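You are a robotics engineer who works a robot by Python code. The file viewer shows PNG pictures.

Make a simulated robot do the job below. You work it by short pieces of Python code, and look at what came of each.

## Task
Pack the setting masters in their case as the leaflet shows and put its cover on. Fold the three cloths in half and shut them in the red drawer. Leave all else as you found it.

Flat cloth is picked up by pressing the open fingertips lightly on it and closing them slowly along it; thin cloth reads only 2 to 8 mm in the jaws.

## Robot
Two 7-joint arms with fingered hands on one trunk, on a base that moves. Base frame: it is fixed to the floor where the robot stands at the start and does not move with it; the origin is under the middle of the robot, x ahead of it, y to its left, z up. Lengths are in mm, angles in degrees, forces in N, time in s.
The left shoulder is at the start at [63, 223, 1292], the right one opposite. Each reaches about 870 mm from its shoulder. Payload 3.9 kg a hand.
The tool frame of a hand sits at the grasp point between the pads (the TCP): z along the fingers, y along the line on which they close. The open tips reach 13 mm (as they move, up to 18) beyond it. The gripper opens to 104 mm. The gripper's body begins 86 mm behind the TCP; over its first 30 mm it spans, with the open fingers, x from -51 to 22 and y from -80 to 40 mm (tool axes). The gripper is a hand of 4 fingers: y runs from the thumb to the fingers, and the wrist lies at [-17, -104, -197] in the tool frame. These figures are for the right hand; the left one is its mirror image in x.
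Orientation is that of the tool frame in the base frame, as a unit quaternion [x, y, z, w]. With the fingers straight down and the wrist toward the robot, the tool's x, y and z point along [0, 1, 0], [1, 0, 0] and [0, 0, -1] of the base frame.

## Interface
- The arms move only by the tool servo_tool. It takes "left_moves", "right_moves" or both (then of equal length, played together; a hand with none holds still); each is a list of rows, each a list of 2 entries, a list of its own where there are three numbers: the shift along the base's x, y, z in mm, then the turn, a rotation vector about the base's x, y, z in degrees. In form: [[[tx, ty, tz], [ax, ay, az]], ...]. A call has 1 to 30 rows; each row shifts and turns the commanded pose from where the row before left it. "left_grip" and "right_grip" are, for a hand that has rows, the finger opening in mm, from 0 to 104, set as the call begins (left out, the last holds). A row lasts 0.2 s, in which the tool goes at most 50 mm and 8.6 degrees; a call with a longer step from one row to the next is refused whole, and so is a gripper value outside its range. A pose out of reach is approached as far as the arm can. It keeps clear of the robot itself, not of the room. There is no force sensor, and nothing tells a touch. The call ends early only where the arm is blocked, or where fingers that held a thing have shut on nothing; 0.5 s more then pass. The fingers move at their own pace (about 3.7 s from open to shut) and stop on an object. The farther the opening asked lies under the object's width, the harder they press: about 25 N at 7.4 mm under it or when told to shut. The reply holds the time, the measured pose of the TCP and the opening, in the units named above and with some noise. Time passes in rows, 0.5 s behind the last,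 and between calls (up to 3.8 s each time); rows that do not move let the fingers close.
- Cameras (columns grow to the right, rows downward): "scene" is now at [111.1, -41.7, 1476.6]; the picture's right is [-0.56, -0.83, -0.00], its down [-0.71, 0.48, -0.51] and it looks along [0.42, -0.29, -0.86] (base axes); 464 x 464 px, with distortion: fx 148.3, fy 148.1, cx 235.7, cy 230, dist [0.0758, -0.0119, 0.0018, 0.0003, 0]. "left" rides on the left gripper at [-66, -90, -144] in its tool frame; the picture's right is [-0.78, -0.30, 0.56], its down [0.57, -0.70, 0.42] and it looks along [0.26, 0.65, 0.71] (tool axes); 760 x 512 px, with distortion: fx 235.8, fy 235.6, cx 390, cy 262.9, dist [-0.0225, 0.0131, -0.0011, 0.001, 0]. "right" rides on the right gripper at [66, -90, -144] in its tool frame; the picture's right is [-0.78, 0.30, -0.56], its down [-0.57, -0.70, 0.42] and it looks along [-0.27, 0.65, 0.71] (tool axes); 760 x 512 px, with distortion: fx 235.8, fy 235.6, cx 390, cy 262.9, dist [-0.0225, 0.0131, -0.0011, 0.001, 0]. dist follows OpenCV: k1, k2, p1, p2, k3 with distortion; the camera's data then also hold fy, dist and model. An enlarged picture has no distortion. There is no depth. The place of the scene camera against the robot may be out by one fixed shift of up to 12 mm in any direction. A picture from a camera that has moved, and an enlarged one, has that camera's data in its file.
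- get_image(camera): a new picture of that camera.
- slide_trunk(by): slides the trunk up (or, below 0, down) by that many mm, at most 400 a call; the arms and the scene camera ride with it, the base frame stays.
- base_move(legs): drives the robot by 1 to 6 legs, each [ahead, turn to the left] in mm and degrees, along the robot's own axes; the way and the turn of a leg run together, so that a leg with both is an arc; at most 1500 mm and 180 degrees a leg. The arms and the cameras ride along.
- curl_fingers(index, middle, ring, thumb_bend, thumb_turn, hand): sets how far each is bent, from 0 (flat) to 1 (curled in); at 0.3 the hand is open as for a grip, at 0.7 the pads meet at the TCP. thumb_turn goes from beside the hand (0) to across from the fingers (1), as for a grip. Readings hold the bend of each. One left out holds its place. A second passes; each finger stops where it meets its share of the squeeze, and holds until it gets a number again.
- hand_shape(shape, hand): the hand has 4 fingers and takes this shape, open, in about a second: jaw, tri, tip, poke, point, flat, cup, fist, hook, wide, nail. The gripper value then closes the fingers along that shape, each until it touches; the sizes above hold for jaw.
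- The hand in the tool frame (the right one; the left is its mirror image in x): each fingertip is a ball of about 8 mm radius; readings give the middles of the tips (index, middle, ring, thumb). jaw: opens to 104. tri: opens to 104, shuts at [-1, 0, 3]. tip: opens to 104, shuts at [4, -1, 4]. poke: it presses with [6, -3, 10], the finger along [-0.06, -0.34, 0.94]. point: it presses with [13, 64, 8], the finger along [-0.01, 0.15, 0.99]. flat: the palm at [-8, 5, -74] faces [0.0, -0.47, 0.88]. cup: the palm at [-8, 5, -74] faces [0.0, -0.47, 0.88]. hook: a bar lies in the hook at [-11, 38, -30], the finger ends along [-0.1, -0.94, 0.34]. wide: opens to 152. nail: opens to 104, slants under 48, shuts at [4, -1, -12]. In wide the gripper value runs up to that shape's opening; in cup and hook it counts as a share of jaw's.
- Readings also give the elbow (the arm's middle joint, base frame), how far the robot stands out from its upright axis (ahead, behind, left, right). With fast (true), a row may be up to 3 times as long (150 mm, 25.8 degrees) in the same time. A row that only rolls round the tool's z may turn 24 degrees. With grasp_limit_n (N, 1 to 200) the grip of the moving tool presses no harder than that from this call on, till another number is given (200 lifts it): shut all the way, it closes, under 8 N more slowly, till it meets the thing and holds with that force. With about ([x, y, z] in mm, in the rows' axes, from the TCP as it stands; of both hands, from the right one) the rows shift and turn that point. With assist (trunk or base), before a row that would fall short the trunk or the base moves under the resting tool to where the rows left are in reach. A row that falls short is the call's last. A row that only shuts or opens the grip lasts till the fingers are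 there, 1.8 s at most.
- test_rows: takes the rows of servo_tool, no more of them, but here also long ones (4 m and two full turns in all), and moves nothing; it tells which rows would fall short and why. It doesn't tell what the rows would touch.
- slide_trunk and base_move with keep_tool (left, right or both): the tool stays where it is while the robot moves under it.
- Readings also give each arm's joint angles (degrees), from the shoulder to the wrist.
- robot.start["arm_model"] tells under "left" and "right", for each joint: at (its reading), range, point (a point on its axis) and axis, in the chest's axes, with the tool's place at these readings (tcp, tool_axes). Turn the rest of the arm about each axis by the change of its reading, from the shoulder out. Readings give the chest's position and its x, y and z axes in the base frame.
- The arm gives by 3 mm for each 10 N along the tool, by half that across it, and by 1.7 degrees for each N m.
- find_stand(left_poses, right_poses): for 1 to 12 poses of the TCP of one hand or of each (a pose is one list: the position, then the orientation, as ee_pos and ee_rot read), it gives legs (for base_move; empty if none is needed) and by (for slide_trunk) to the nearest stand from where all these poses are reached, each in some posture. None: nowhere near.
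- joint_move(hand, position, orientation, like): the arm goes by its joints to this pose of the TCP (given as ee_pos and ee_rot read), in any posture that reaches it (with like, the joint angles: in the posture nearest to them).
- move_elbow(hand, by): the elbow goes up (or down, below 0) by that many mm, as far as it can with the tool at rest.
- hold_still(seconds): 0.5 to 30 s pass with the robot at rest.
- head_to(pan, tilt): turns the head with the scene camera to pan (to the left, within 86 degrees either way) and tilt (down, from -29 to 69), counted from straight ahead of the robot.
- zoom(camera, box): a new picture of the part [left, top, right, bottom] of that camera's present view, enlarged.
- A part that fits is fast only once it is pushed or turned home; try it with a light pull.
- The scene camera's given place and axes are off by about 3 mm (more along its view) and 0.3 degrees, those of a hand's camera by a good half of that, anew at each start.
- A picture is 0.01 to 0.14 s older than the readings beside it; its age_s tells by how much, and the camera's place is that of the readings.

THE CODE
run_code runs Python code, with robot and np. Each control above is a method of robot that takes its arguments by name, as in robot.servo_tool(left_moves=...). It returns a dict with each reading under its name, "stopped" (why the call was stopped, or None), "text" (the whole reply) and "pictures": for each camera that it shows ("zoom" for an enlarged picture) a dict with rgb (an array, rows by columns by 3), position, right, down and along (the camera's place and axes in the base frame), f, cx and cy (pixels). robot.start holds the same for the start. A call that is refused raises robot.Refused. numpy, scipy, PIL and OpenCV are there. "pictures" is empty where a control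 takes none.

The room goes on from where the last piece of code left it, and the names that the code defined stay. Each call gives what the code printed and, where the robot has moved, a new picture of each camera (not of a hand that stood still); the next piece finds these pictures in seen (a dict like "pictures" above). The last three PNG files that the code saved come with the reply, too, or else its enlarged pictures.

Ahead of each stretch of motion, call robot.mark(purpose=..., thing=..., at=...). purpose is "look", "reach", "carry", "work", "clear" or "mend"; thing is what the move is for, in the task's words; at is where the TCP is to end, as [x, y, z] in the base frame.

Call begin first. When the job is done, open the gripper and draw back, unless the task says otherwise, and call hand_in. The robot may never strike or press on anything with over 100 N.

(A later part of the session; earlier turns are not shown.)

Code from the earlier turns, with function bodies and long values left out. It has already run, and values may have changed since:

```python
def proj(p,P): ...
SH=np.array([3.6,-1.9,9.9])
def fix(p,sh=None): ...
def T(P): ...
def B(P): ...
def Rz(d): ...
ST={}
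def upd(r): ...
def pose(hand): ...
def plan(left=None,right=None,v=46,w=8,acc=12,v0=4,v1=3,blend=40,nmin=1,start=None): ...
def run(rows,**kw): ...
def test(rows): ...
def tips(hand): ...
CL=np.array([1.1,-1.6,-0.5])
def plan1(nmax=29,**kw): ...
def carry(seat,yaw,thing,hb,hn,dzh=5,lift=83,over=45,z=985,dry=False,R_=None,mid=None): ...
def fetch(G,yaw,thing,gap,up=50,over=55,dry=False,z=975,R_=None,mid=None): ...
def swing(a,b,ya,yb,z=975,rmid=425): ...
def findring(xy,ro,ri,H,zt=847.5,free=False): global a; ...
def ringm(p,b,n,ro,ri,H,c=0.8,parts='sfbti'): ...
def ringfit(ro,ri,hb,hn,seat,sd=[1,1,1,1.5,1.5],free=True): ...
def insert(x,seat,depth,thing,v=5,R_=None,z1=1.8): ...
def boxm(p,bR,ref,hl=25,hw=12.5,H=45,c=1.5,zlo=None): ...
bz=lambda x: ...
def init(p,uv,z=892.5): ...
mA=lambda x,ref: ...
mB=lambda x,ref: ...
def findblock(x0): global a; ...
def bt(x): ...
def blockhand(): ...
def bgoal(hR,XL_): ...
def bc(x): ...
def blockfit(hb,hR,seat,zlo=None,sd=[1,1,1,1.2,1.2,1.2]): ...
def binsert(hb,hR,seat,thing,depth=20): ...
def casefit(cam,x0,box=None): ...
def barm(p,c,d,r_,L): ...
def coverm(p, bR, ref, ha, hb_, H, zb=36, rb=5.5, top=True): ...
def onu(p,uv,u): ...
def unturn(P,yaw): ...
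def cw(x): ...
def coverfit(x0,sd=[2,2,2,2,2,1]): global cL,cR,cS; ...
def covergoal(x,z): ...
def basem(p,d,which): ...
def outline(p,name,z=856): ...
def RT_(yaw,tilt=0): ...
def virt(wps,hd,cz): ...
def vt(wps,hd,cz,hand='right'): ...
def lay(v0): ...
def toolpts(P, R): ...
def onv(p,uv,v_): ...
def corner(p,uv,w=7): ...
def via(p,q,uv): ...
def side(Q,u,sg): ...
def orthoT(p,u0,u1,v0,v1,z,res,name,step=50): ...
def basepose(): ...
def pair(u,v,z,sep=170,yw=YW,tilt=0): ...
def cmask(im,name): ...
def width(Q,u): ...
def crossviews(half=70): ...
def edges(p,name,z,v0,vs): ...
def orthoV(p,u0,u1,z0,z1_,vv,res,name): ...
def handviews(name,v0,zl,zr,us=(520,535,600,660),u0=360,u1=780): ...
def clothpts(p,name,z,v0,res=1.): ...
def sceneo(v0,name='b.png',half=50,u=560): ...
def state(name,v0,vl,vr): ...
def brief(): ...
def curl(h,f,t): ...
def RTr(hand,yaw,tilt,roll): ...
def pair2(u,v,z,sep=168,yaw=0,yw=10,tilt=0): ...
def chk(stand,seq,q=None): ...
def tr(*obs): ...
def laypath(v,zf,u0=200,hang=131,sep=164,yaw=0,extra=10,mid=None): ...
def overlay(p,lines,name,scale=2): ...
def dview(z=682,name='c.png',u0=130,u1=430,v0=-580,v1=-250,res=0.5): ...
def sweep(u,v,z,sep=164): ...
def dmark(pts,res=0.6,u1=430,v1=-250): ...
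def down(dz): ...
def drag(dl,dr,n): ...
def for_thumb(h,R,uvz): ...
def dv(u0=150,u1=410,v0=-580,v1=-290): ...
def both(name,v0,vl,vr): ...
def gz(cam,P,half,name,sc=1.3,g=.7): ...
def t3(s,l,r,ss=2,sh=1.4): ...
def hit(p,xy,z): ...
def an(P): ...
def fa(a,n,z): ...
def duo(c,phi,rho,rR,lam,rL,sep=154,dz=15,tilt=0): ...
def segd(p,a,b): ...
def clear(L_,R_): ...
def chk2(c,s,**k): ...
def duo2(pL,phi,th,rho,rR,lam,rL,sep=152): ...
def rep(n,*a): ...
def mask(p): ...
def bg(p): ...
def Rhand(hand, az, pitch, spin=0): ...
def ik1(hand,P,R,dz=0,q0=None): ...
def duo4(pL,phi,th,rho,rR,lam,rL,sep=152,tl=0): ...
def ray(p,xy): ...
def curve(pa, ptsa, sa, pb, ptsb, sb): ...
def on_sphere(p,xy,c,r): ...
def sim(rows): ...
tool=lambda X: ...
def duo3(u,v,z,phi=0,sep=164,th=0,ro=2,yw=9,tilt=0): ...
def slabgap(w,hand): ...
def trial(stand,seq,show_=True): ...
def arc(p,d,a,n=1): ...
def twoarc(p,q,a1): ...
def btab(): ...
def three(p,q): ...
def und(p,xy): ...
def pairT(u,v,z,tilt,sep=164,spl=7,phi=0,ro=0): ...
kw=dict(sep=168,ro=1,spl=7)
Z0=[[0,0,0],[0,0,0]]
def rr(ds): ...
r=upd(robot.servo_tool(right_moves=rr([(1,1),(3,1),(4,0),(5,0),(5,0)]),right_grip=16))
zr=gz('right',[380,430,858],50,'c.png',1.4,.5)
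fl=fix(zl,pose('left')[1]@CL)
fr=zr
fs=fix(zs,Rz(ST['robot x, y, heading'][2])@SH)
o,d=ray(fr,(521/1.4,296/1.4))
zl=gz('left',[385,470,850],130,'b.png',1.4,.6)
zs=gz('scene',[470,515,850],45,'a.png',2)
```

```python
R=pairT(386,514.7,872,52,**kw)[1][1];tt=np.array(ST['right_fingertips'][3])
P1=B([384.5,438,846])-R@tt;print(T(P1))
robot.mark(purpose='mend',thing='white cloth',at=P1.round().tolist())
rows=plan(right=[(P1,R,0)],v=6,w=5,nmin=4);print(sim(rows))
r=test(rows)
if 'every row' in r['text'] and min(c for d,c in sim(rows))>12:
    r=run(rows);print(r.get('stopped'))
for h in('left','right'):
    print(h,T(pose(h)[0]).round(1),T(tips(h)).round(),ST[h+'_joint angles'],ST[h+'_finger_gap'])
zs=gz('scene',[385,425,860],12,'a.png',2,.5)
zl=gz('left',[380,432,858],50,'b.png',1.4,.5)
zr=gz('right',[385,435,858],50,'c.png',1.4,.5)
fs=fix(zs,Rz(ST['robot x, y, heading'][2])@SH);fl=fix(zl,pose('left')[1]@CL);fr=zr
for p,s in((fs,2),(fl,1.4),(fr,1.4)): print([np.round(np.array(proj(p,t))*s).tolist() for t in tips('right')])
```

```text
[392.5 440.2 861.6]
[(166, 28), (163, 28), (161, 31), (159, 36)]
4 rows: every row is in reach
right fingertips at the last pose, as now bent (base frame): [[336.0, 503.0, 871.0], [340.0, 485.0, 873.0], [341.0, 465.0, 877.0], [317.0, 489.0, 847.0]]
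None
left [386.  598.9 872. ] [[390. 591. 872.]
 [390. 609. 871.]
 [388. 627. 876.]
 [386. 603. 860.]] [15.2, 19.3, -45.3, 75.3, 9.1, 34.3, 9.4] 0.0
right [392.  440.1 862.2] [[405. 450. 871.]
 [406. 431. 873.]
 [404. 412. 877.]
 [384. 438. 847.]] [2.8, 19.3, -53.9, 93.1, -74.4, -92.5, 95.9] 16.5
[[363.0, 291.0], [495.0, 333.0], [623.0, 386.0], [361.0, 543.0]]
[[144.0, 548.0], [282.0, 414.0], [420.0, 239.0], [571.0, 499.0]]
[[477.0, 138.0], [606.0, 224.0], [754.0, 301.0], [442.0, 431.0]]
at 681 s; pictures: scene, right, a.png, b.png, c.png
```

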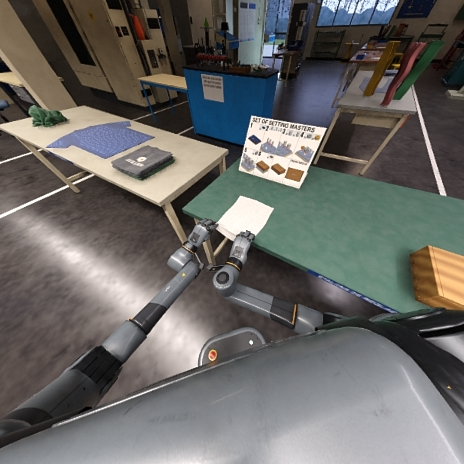

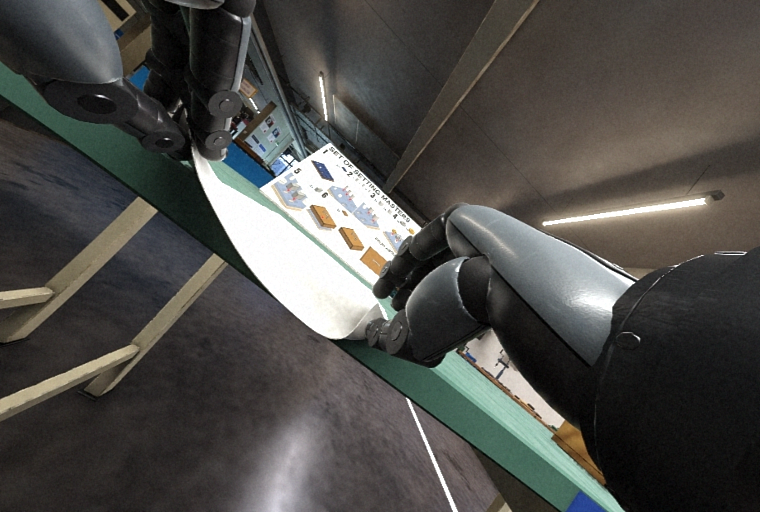

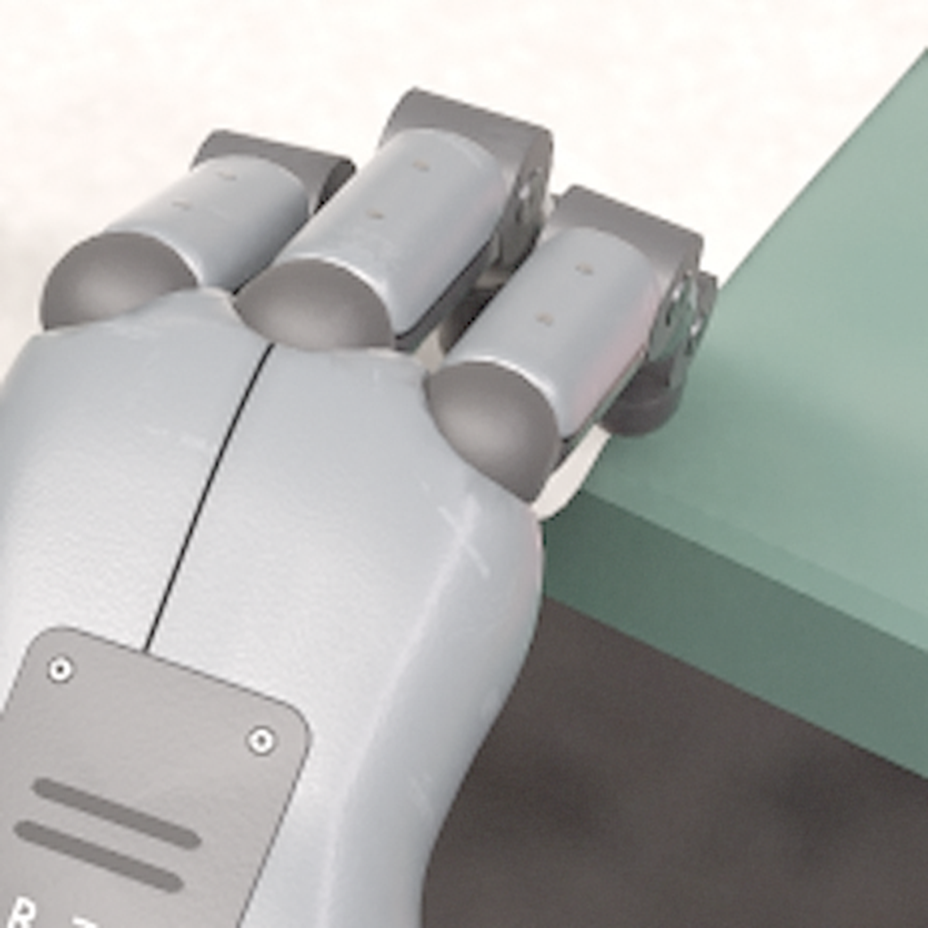

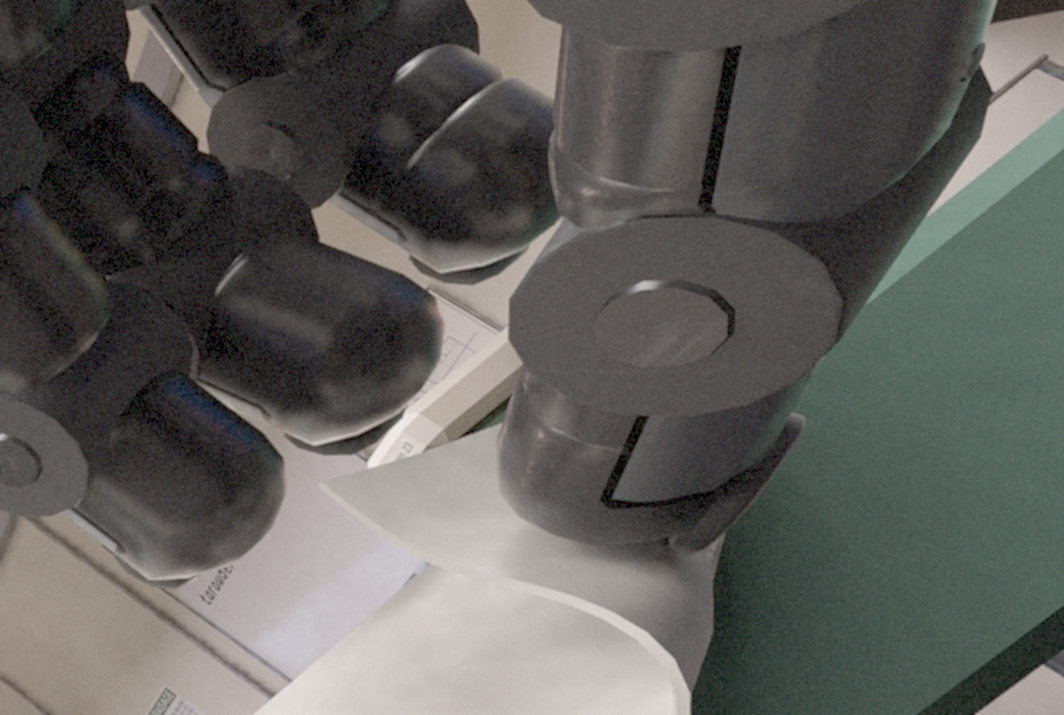

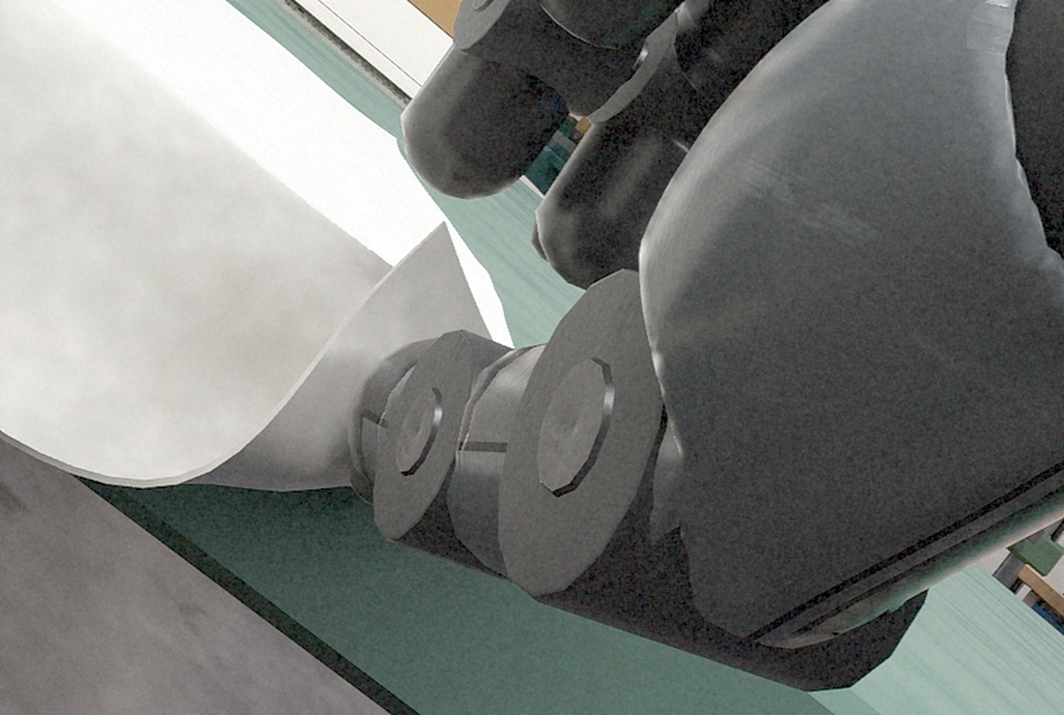

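```python
print(t3(None,(322-50,483+45),(445,222)))
R=pose('right')[1];tt=np.array(ST['right_fingertips'][3])
P1=B([373,428,848])-R@tt;print(T(P1))
robot.mark(purpose='mend',thing='white cloth',at=P1.round().tolist())
rows=plan(right=[(P1,R,0)],v=6,w=5,nmin=4);print(sim(rows))
r=test(rows)
if 'every row' in r['text'] and min(c for d,c in sim(rows))>12:
    r=run(rows);print(r.get('stopped'))
for h in('left','right'):
    print(h,T(pose(h)[0]).round(1),T(tips(h)).round(),ST[h+'_joint angles'],ST[h+'_finger_gap'])
zs=gz('scene',[385,425,860],12,'a.png',2,.5)
zl=gz('left',[376,428,858],50,'b.png',1.4,.5)
zr=gz('right',[378,430,858],50,'c.png',1.4,.5)
fs=fix(zs,Rz(ST['robot x, y, heading'][2])@SH);fl=fix(zl,pose('left')[1]@CL);fr=zr
for p,s in((fs,2),(fl,1.4),(fr,1.4)): print([np.round(np.array(proj(p,t))*s).tolist() for t in tips('right')])
```

```text
(array([390.6, 449.6, 862.1]), [0.4, 0.4])
[381.  430.3 863.5]
[(161, 39), (164, 41), (167, 43), (169, 46)]
4 rows: every row is in reach
right fingertips at the last pose, as now bent (base frame): [[326.0, 492.0, 873.0], [330.0, 474.0, 874.0], [332.0, 454.0, 878.0], [308.0, 477.0, 848.0]]
None
left [386.  598.9 872. ] [[390. 591. 872.]
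 [390. 609. 871.]
 [388. 627. 876.]
 [386. 603. 860.]] [15.2, 19.3, -45.3, 75.3, 9.1, 34.3, 9.4] 0.0
right [381.1 430.  863.8] [[394. 440. 873.]
 [395. 421. 875.]
 [393. 402. 879.]
 [373. 428. 848.]] [1.6, 20.5, -55.5, 95.0, -74.9, -94.2, 96.0] 16.5
[[391.0, 376.0], [526.0, 418.0], [657.0, 474.0], [389.0, 631.0]]
[[189.0, 474.0], [336.0, 331.0], [486.0, 140.0], [677.0, 388.0]]
[[531.0, 164.0], [659.0, 250.0], [807.0, 326.0], [496.0, 456.0]]
at 682 s; pictures: scene, right, a.png, b.png, c.png
```

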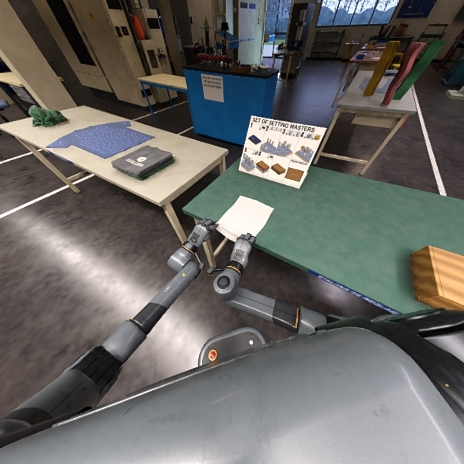

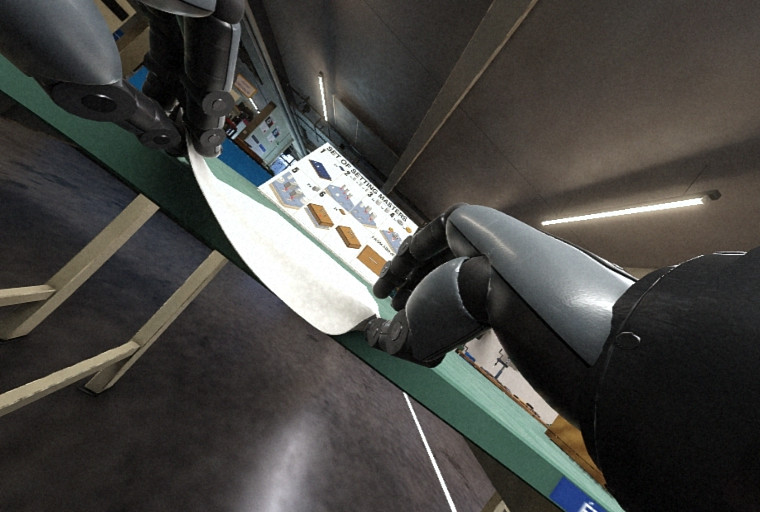

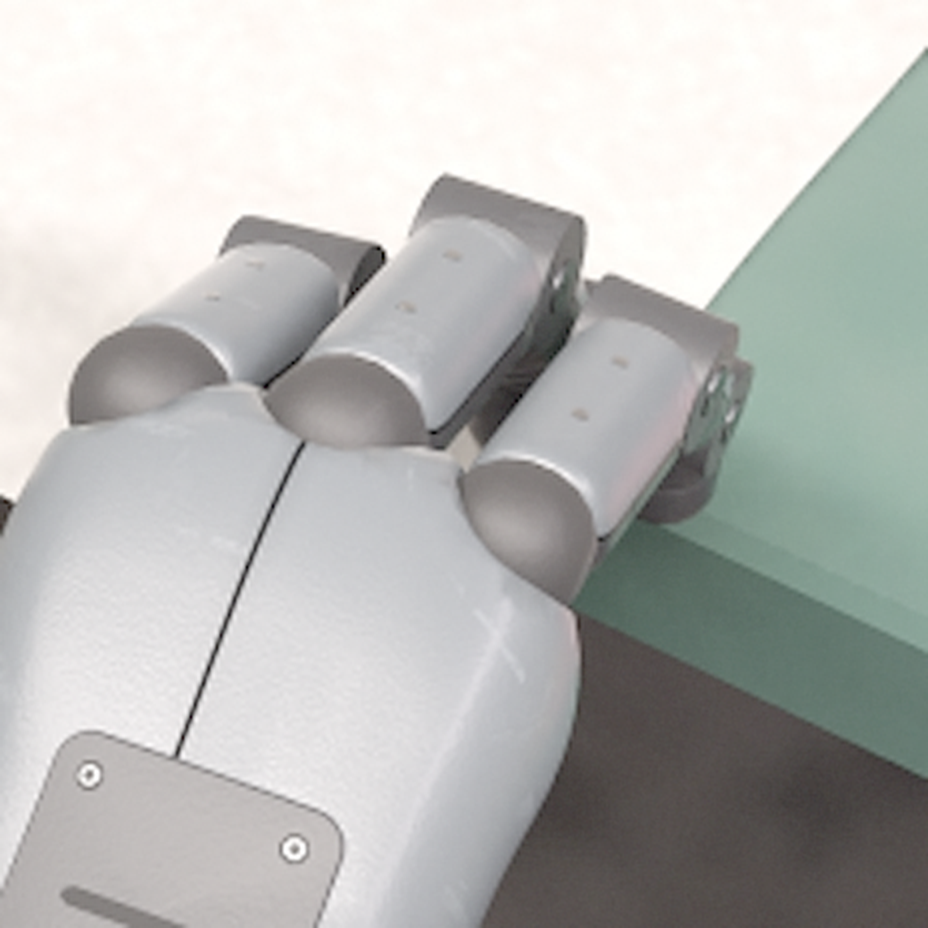

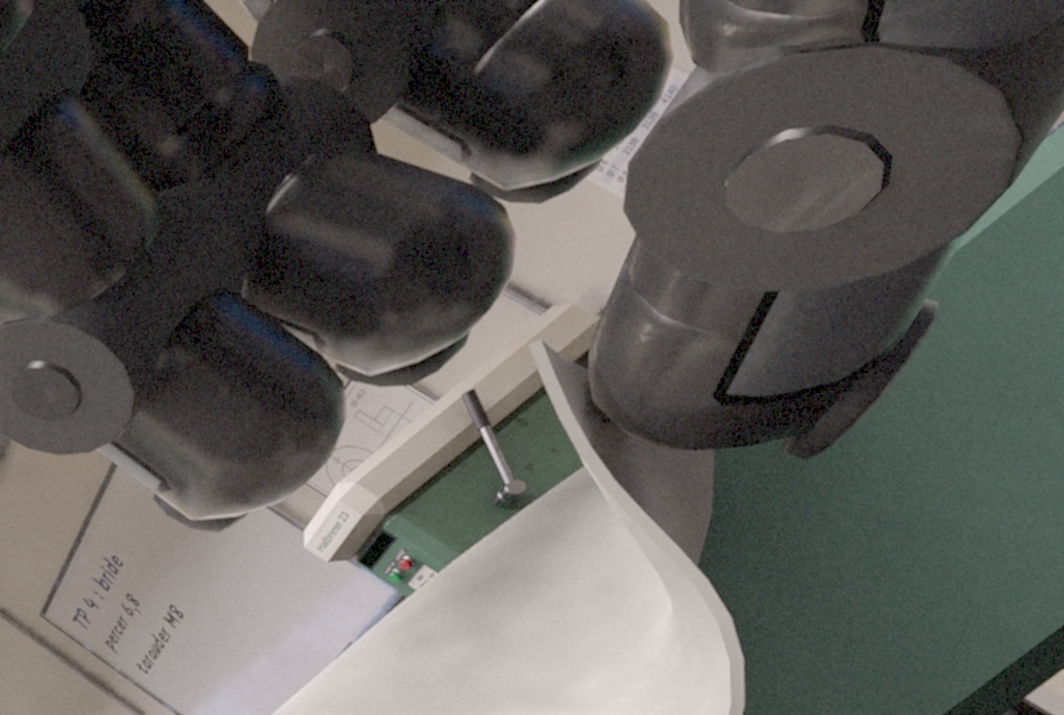

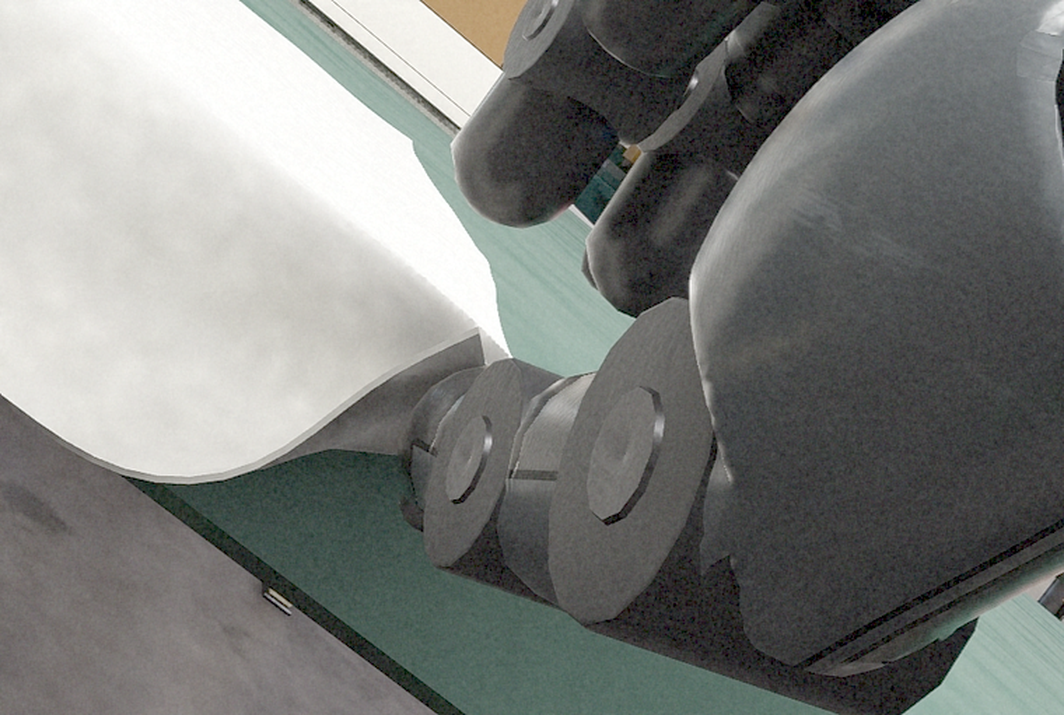

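```python
Rs=Rz(5)@pairT(386,514.7,872,68,**kw)[1][1]
tt50=np.array([0,-34.2,3.2])
def atth(p,R=Rs,tt=tt50): return B(np.array(p,float))-R@tt
wp=[(atth([368,432,826]),Rs,10),(atth([371,446,803]),Rs,0)]
print([T(w[0]) for w in wp])
robot.mark(purpose='mend',thing='white cloth',at=wp[-1][0].round().tolist())
rows=plan(right=wp,v=10,w=6,nmin=6);print(sim(rows))
Lp=pose('left')
for p in([395,446,804],[381,446,828],[379,444,840],[380,444,848]): print(clear(Lp,(atth(p),Rs)))
r=test(rows)
if 'every row' in r['text'] and min(c for d,c in sim(rows))>12:
    r=run(rows,right_grip=52);print(r.get('stopped'))
for h in('left','right'):
    print(h,T(pose(h)[0]).round(1),T(tips(h)).round(),ST[h+'_joint angles'],ST[h+'_finger_gap'],ST[h+'_fingertips'])
zs=gz('scene',[385,450,840],22,'a.png',2,.7)
zl=gz('left',[385,440,830],75,'b.png',1.4,.6)
zr=gz('right',[385,445,830],70,'c.png',1.4,.6)
fs=fix(zs,Rz(ST['robot x, y, heading'][2])@SH);fl=fix(zl,pose('left')[1]@CL);fr=zr
for p,s in((fs,2),(fl,1.4),(fr,1.4)): print([np.round(np.array(proj(p,t))*s).tolist() for t in tips('right')])
```

```text
[array([377.4, 436.9, 858.7]), array([380.4, 450.9, 835.7])]
[(167, 41), (165, 39), (163, 41), (159, 38), (155, 35), (152, 34)]
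[34. 34.]
[26. 26.]
[28. 28.]
[29. 29.]
6 rows: every row is in reach
right fingertips at the last pose, as now bent (base frame): [[318.0, 513.0, 848.0], [324.0, 495.0, 850.0], [326.0, 475.0, 853.0], [309.0, 499.0, 818.0]]
None
left [385.9 599.1 871.8] [[390. 592. 871.]
 [390. 610. 871.]
 [387. 627. 875.]
 [386. 603. 860.]] [15.2, 19.3, -45.3, 75.3, 9.1, 34.3, 9.4] 0.0 [[-7.2, 1.8, 3.7], [10.6, -0.3, 4.2], [28.6, 0.2, -0.3], [2.9, -11.7, 4.1]]
right [380.8 451.1 835.1] [[395. 466. 864.]
 [398. 445. 866.]
 [398. 425. 870.]
 [372. 447. 802.]] [7.0, 18.9, -60.1, 75.8, -86.5, -96.2, 109.8] 50.5 [[9.4, 34.2, 3.5], [-11.2, 34.1, 3.8], [-31.8, 34.1, -0.1], [0.4, -34.6, 3.9]]
[[422.0, 378.0], [512.0, 401.0], [597.0, 434.0], [438.0, 643.0]]
[[114.0, 352.0], [218.0, 257.0], [324.0, 137.0], [830.0, 508.0]]
[[535.0, 108.0], [627.0, 176.0], [730.0, 233.0], [431.0, 524.0]]
at 683 s; pictures: scene, right, a.png, b.png, c.png
```

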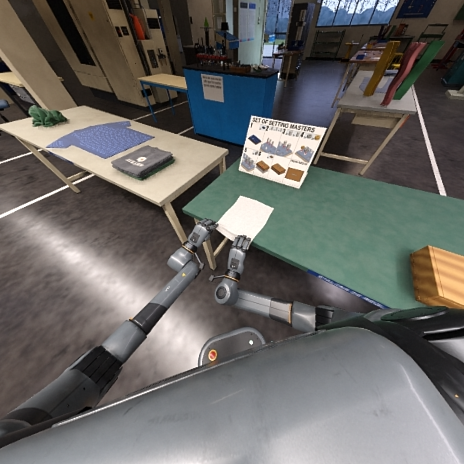

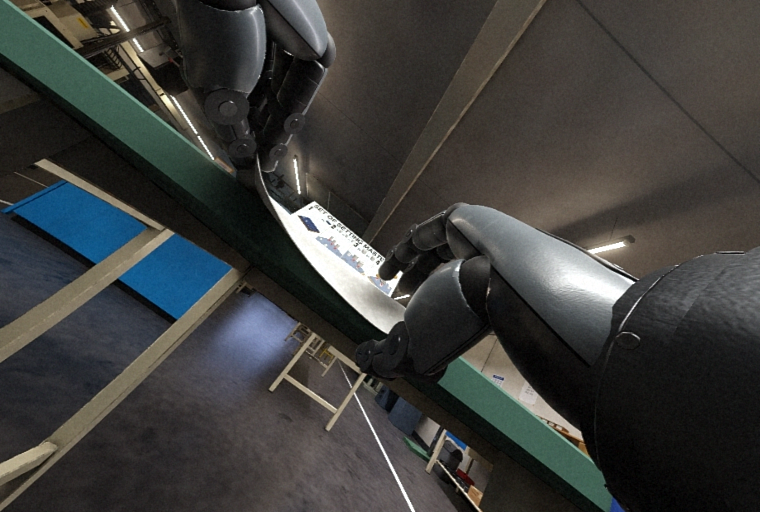

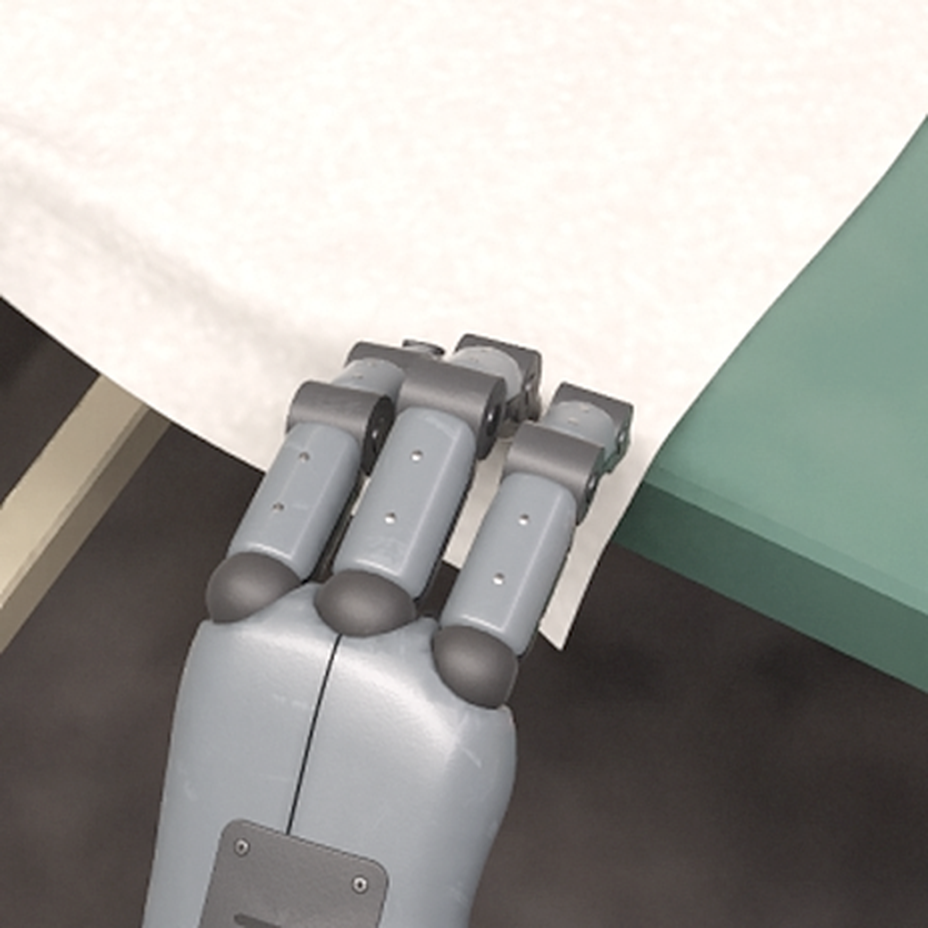

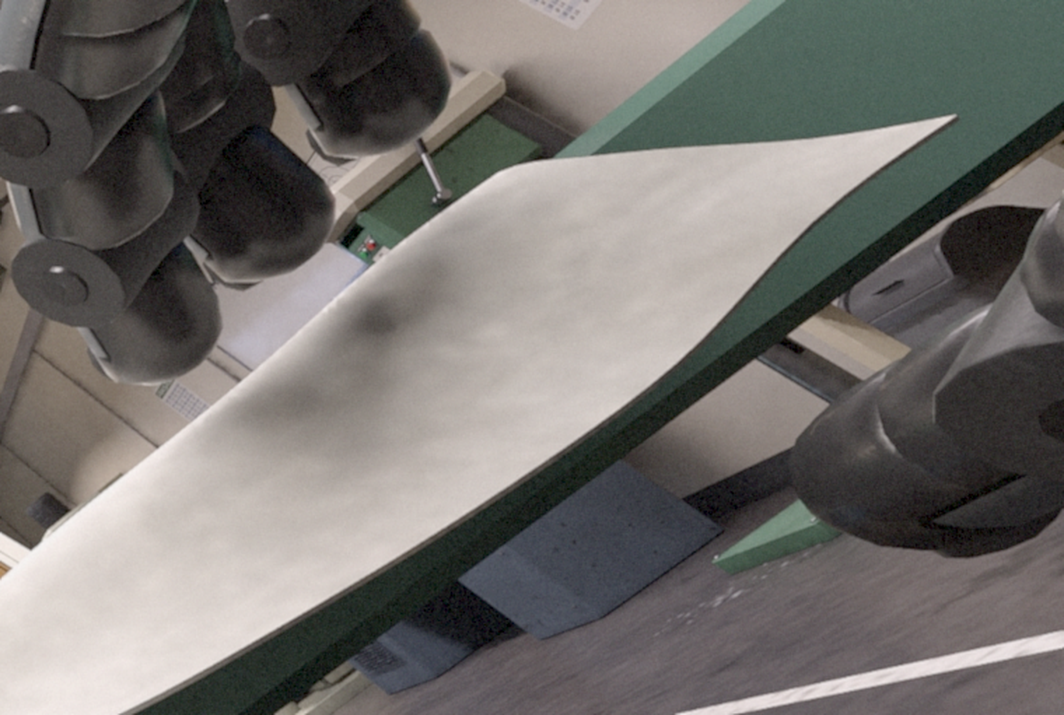

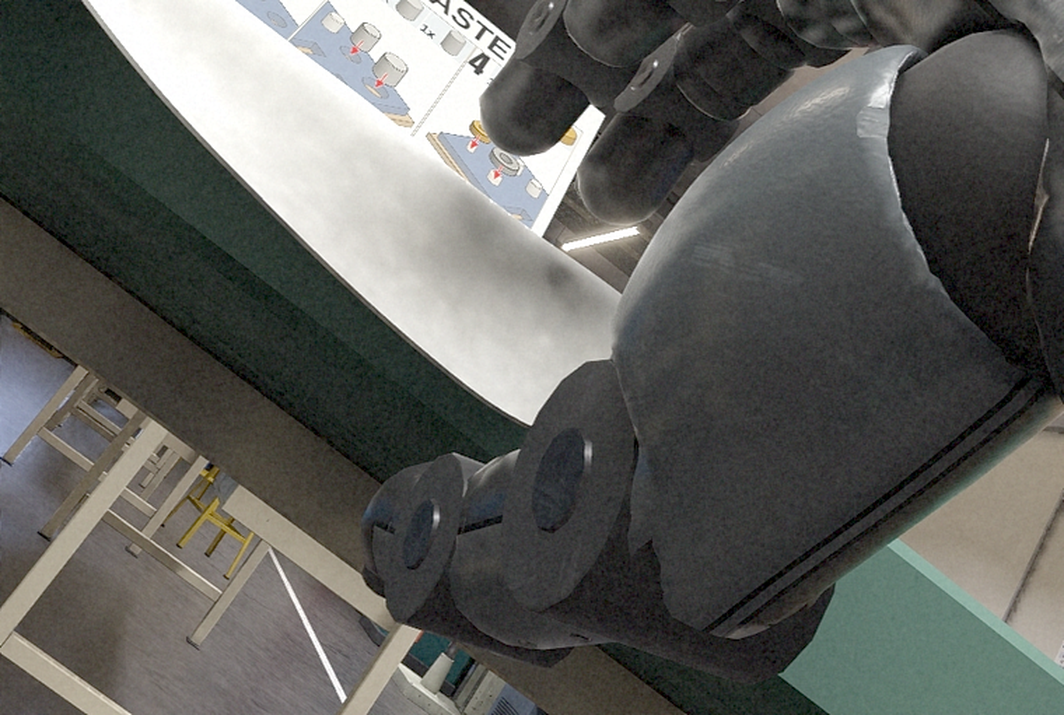

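```python
sp=[(562,650),(530,622),(445,562),(355,512),(265,470),(170,418),(100,372),(0,295),(-100,210)]
c=curve(fr,[(528,424),(480,395),(420,350),(330,270),(250,190),(160,95),(85,0)],1.4,fs,sp,2)
c=curve(fl,[(955-40,116+30),(810-40,228+30),(700-40,345+30),(620-40,412+30),(440-40,530+30),(120-40,714+30)],1.4,fs,sp,2)
print(hit(fs,(660/2,462/2),851),hit(fs,(900/2,610/2),851))
```

```text
(528, 424) [379.4 440.9 820.5] 0.2
(480, 395) [381.  449.1 819.9] 0.1
(420, 350) [381.8 459.9 819.9] 0.0
(330, 270) [382.  477.1 821. ] 0.1
(250, 190) [380.4 493.3 822.9] 0.0
(160, 95) [379.5 511.2 825.5] 0.2
(85, 0) [378.7 527.6 829.5] 0.0
(915, 146) [370.9 415.6 824.5] 1.3
(770, 258) [375.3 426.8 823.5] 0.1
(660, 375) [379.2 439.9 820.4] 0.0
(580, 442) [381.2 449.2 819.7] 0.0
(400, 560) [381.9 470.5 820.9] 0.1
(80, 744) [379.3 511.7 825.9] 0.0
[410.1 414.3 851. ] [402.2 353.8 851. ]
at 683 s; pictures: none, as the robot has not moved
```

```python
P,R=pose('right');tt=np.array(ST['right_fingertips'][3])
th=[(380,442,804),(388,438,805),(394.5,436,806),(394.5,436,812),(391,435,820),(386,434,828),(383,432,836)]
pts=[P]+[B(np.array(t,float))-R@tt for t in th]
rows={'right_moves':[[(b-a).tolist(),[0,0,0]] for a,b in zip(pts,pts[1:])]}
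robot.mark(purpose='mend',thing='white cloth',at=pts[-1].round().tolist())
print(sim(rows),[T(p+R@np.array(ST['right_fingertips'][0])).round().tolist() for p in pts])
r=test(rows)
if 'every row' in r['text']:
    r=run(rows);print(r.get('stopped'))
    d=B(np.array([-6,-3,-5.]))
    r=upd(robot.servo_tool(right_moves=[[(d/4).tolist(),[0,0,0]]]*4,right_grip=18));print(r.get('stopped'))
for h in('left','right'):
    print(h,T(pose(h)[0]).round(1),T(tips(h)).round(),ST[h+'_joint angles'],ST[h+'_finger_gap'],ST[h+'_fingertips'])
zs=gz('scene',[385,450,850],22,'a.png',2,.7)
zl=gz('left',[376,430,852],60,'b.png',1.4,.5)
zr=gz('right',[378,435,852],60,'c.png',1.4,.5)
fs=fix(zs,Rz(ST['robot x, y, heading'][2])@SH);fl=fix(zl,pose('left')[1]@CL);fr=zr
for p,s in((fs,2),(fl,1.4),(fr,1.4)): print([np.round(np.array(proj(p,t))*s).tolist() for t in tips('right')])
```

```text
[(157, 36), (161, 40), (163, 42), (162, 40), (161, 39), (161, 38), (163, 40)] [[395.0, 466.0, 864.0], [403.0, 461.0, 867.0], [411.0, 457.0, 868.0], [418.0, 455.0, 869.0], [418.0, 455.0, 875.0], [414.0, 454.0, 883.0], [409.0, 453.0, 891.0], [406.0, 451.0, 899.0]]
7 rows: every row is in reach
right fingertips at the last pose, as now bent (base frame): [[337.0, 506.0, 898.0], [343.0, 486.0, 900.0], [345.0, 465.0, 904.0], [316.0, 482.0, 837.0]]
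None
None
left [386.  599.  871.9] [[390. 592. 871.]
 [390. 609. 871.]
 [388. 627. 875.]
 [386. 603. 860.]] [15.2, 19.3, -45.3, 75.3, 9.1, 34.3, 9.4] 0.0 [[-7.2, 1.8, 3.7], [10.6, -0.3, 4.2], [28.6, 0.2, -0.3], [2.9, -11.7, 4.1]]
right [385.8 433.  865.1] [[392. 443. 878.]
 [397. 426. 881.]
 [397. 405. 883.]
 [381. 432. 851.]] [4.6, 23.8, -59.1, 85.6, -86.5, -95.3, 105.4] 21.3 [[7.7, 15.3, 2.2], [-10.1, 17.2, 3.6], [-31.2, 16.0, 0.8], [1.1, -15.2, 1.3]]
[[510.0, 415.0], [593.0, 426.0], [685.0, 462.0], [526.0, 545.0]]
[[151.0, 391.0], [244.0, 294.0], [389.0, 150.0], [506.0, 400.0]]
[[573.0, 160.0], [671.0, 222.0], [795.0, 301.0], [541.0, 381.0]]
at 693 s; pictures: scene, right, a.png, b.png, c.png
```

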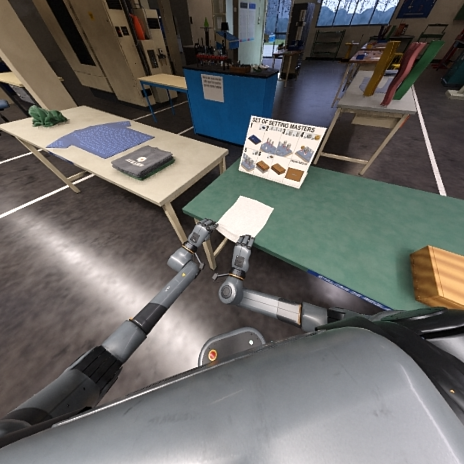

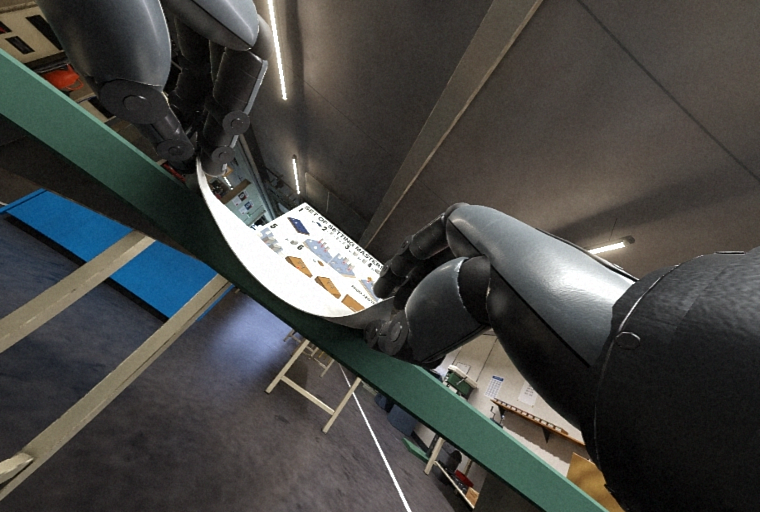

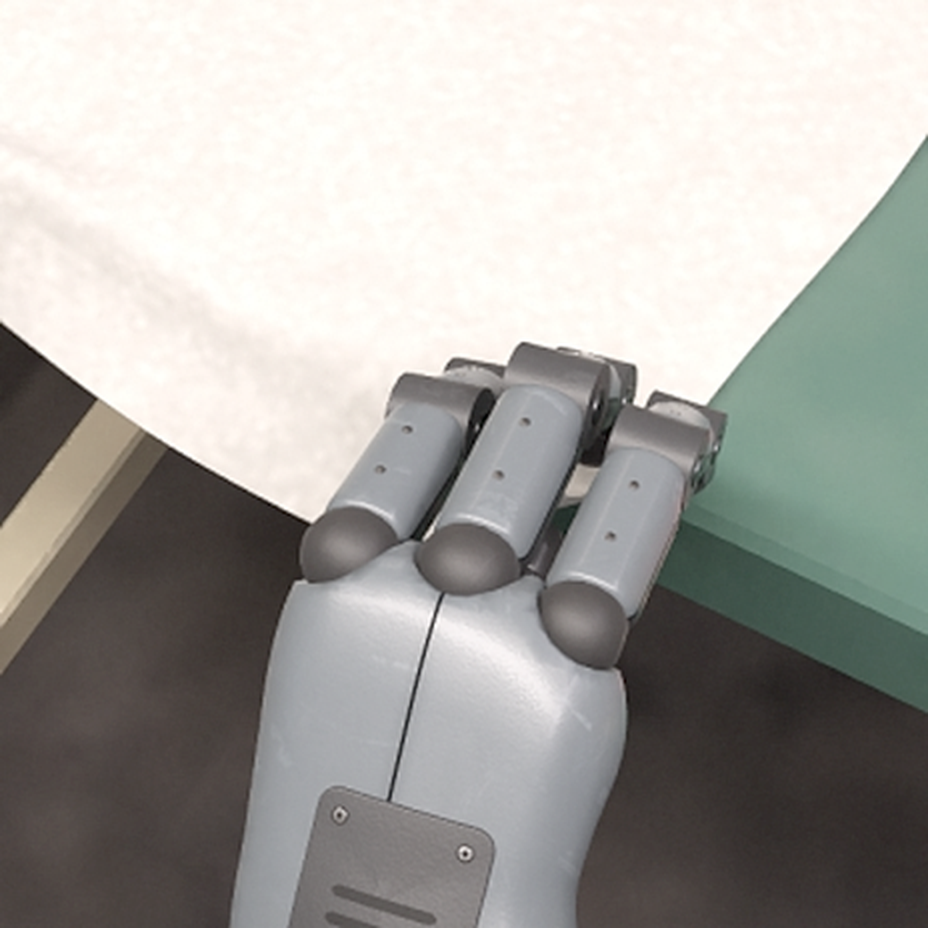

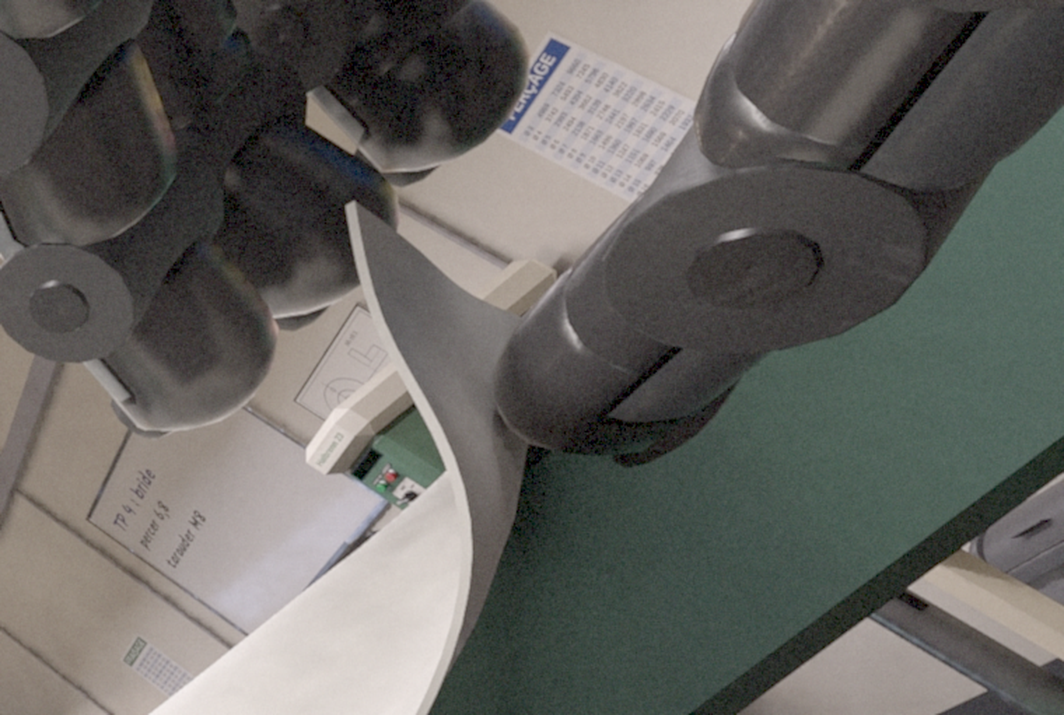

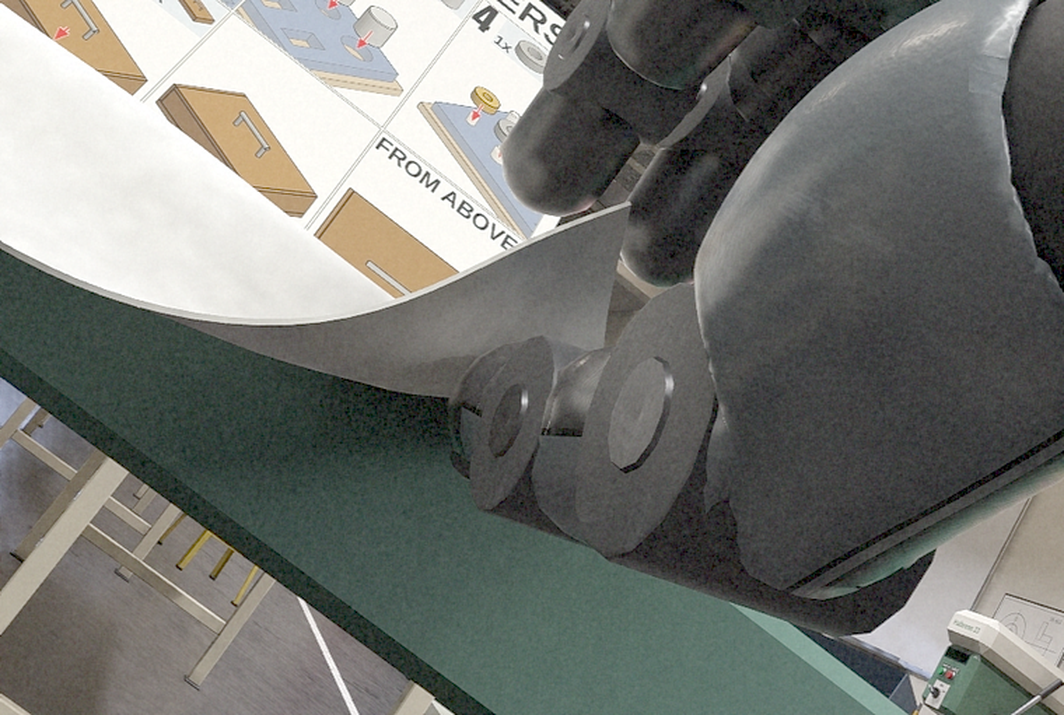

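```python
for o in((35,-30),(50,-42)):
    X,e=t3(None,(352-o[0],204-o[1]),(630,202));print(X,e,np.round(np.array(proj(fs,B(X)))*2))
    c=curve(fr,[(560,226),(500,252),(440,283),(380,308),(300,322),(200,316),(100,290)],1.4,fl,np.array([(352,204),(365,280),(400,365),(440,430),(462,490),(468,570),(455,650),(425,714),(380,780)])-o,1.4)
    c=curve(fr,[(620,255),(612,300),(604,345)],1.4,fl,np.array([(352,204),(400,238),(450,278),(485,300),(522,317),(570,335)])-o,1.4)
```

```text
[366.4 438.6 871.5] [0.5, 0.5] [470. 529.]
(560, 226) [368.3 443.4 864.1] 0.0
(500, 252) [368.  447.3 857.4] 0.0
(440, 283) [366.8 450.9 850.4] 0.0
(380, 308) [366.8 454.5 844.4] 0.0
(300, 322) [366.8 460.5 838.2] 0.0
(200, 316) [366.3 469.2 832.6] 0.0
(100, 290) [365.1 478.8 829.1] 0.3
(620, 255) [372.5 434.8 866.7] 0.0
(612, 300) [378.4 431.1 863.1] 0.0
(604, 345) [383.4 427.5 859. ] 0.0
[369.6 438.  872.3] [0.5, 0.5] [480. 517.]
(560, 226) [371.5 442.9 864.8] 0.0
(500, 252) [371.1 446.9 857.9] 0.0
(440, 283) [369.8 450.5 850.8] 0.0
(380, 308) [369.8 454.2 844.7] 0.0
(300, 322) [369.4 460.3 838.4] 0.0
(200, 316) [369.3 469.2 832.7] 0.0
(100, 290) [367.7 478.9 829.1] 0.3
(620, 255) [375.8 434.  867.5] 0.0
(612, 300) [381.9 430.3 863.8] 0.0
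(604, 345) [387.  426.6 859.6] 0.0
at 693 s; pictures: none, as the robot has not moved
```

```python
d=B(np.array([-2,2,-4.]))
robot.mark(purpose='reach',thing='white cloth',at=(pose('right')[0]+d).round().tolist())
r=upd(robot.servo_tool(right_moves=[[(d/3).tolist(),[0,0,0]]]*3+[Z0],right_grip=0,grasp_limit_n=15));print(r.get('stopped'))
for h in('left','right'):
    print(h,T(pose(h)[0]).round(1),T(tips(h)).round(),ST[h+'_joint angles'],ST[h+'_finger_gap'],ST[h+'_fingertips'])
zs=gz('scene',[385,450,850],22,'a.png',2,.7)
zl=gz('left',[380,432,858],45,'b.png',1.4,.45)
zr=gz('right',[380,435,858],45,'c.png',1.4,.45)
fs=fix(zs,Rz(ST['robot x, y, heading'][2])@SH);fl=fix(zl,pose('left')[1]@CL);fr=zr
for p,s in((fs,2),(fl,1.4),(fr,1.4)): print([np.round(np.array(proj(p,t))*s).tolist() for t in tips('right')])
```

```text
None
left [386.  599.  871.9] [[390. 592. 871.]
 [390. 609. 871.]
 [388. 627. 875.]
 [386. 603. 861.]] [15.2, 19.3, -45.3, 75.3, 9.1, 34.3, 9.4] 0.0 [[-7.2, 1.8, 3.7], [10.6, -0.3, 4.2], [28.6, 0.2, -0.3], [2.5, -10.3, 4.0]]
right [384.1 435.3 861.1] [[389. 444. 864.]
 [391. 426. 865.]
 [390. 407. 865.]
 [385. 434. 852.]] [4.8, 23.1, -59.2, 84.4, -86.7, -95.5, 105.9] 0.0 [[7.0, 6.1, 4.6], [-10.4, 4.7, 3.8], [-28.8, 1.2, 0.9], [-0.3, -8.2, 3.9]]
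[[500.0, 459.0], [575.0, 487.0], [652.0, 530.0], [525.0, 525.0]]
[[281.0, 472.0], [453.0, 323.0], [675.0, 141.0], [547.0, 443.0]]
[[474.0, 251.0], [611.0, 352.0], [758.0, 467.0], [490.0, 411.0]]
at 695 s; pictures: scene, right, a.png, b.png, c.png
```

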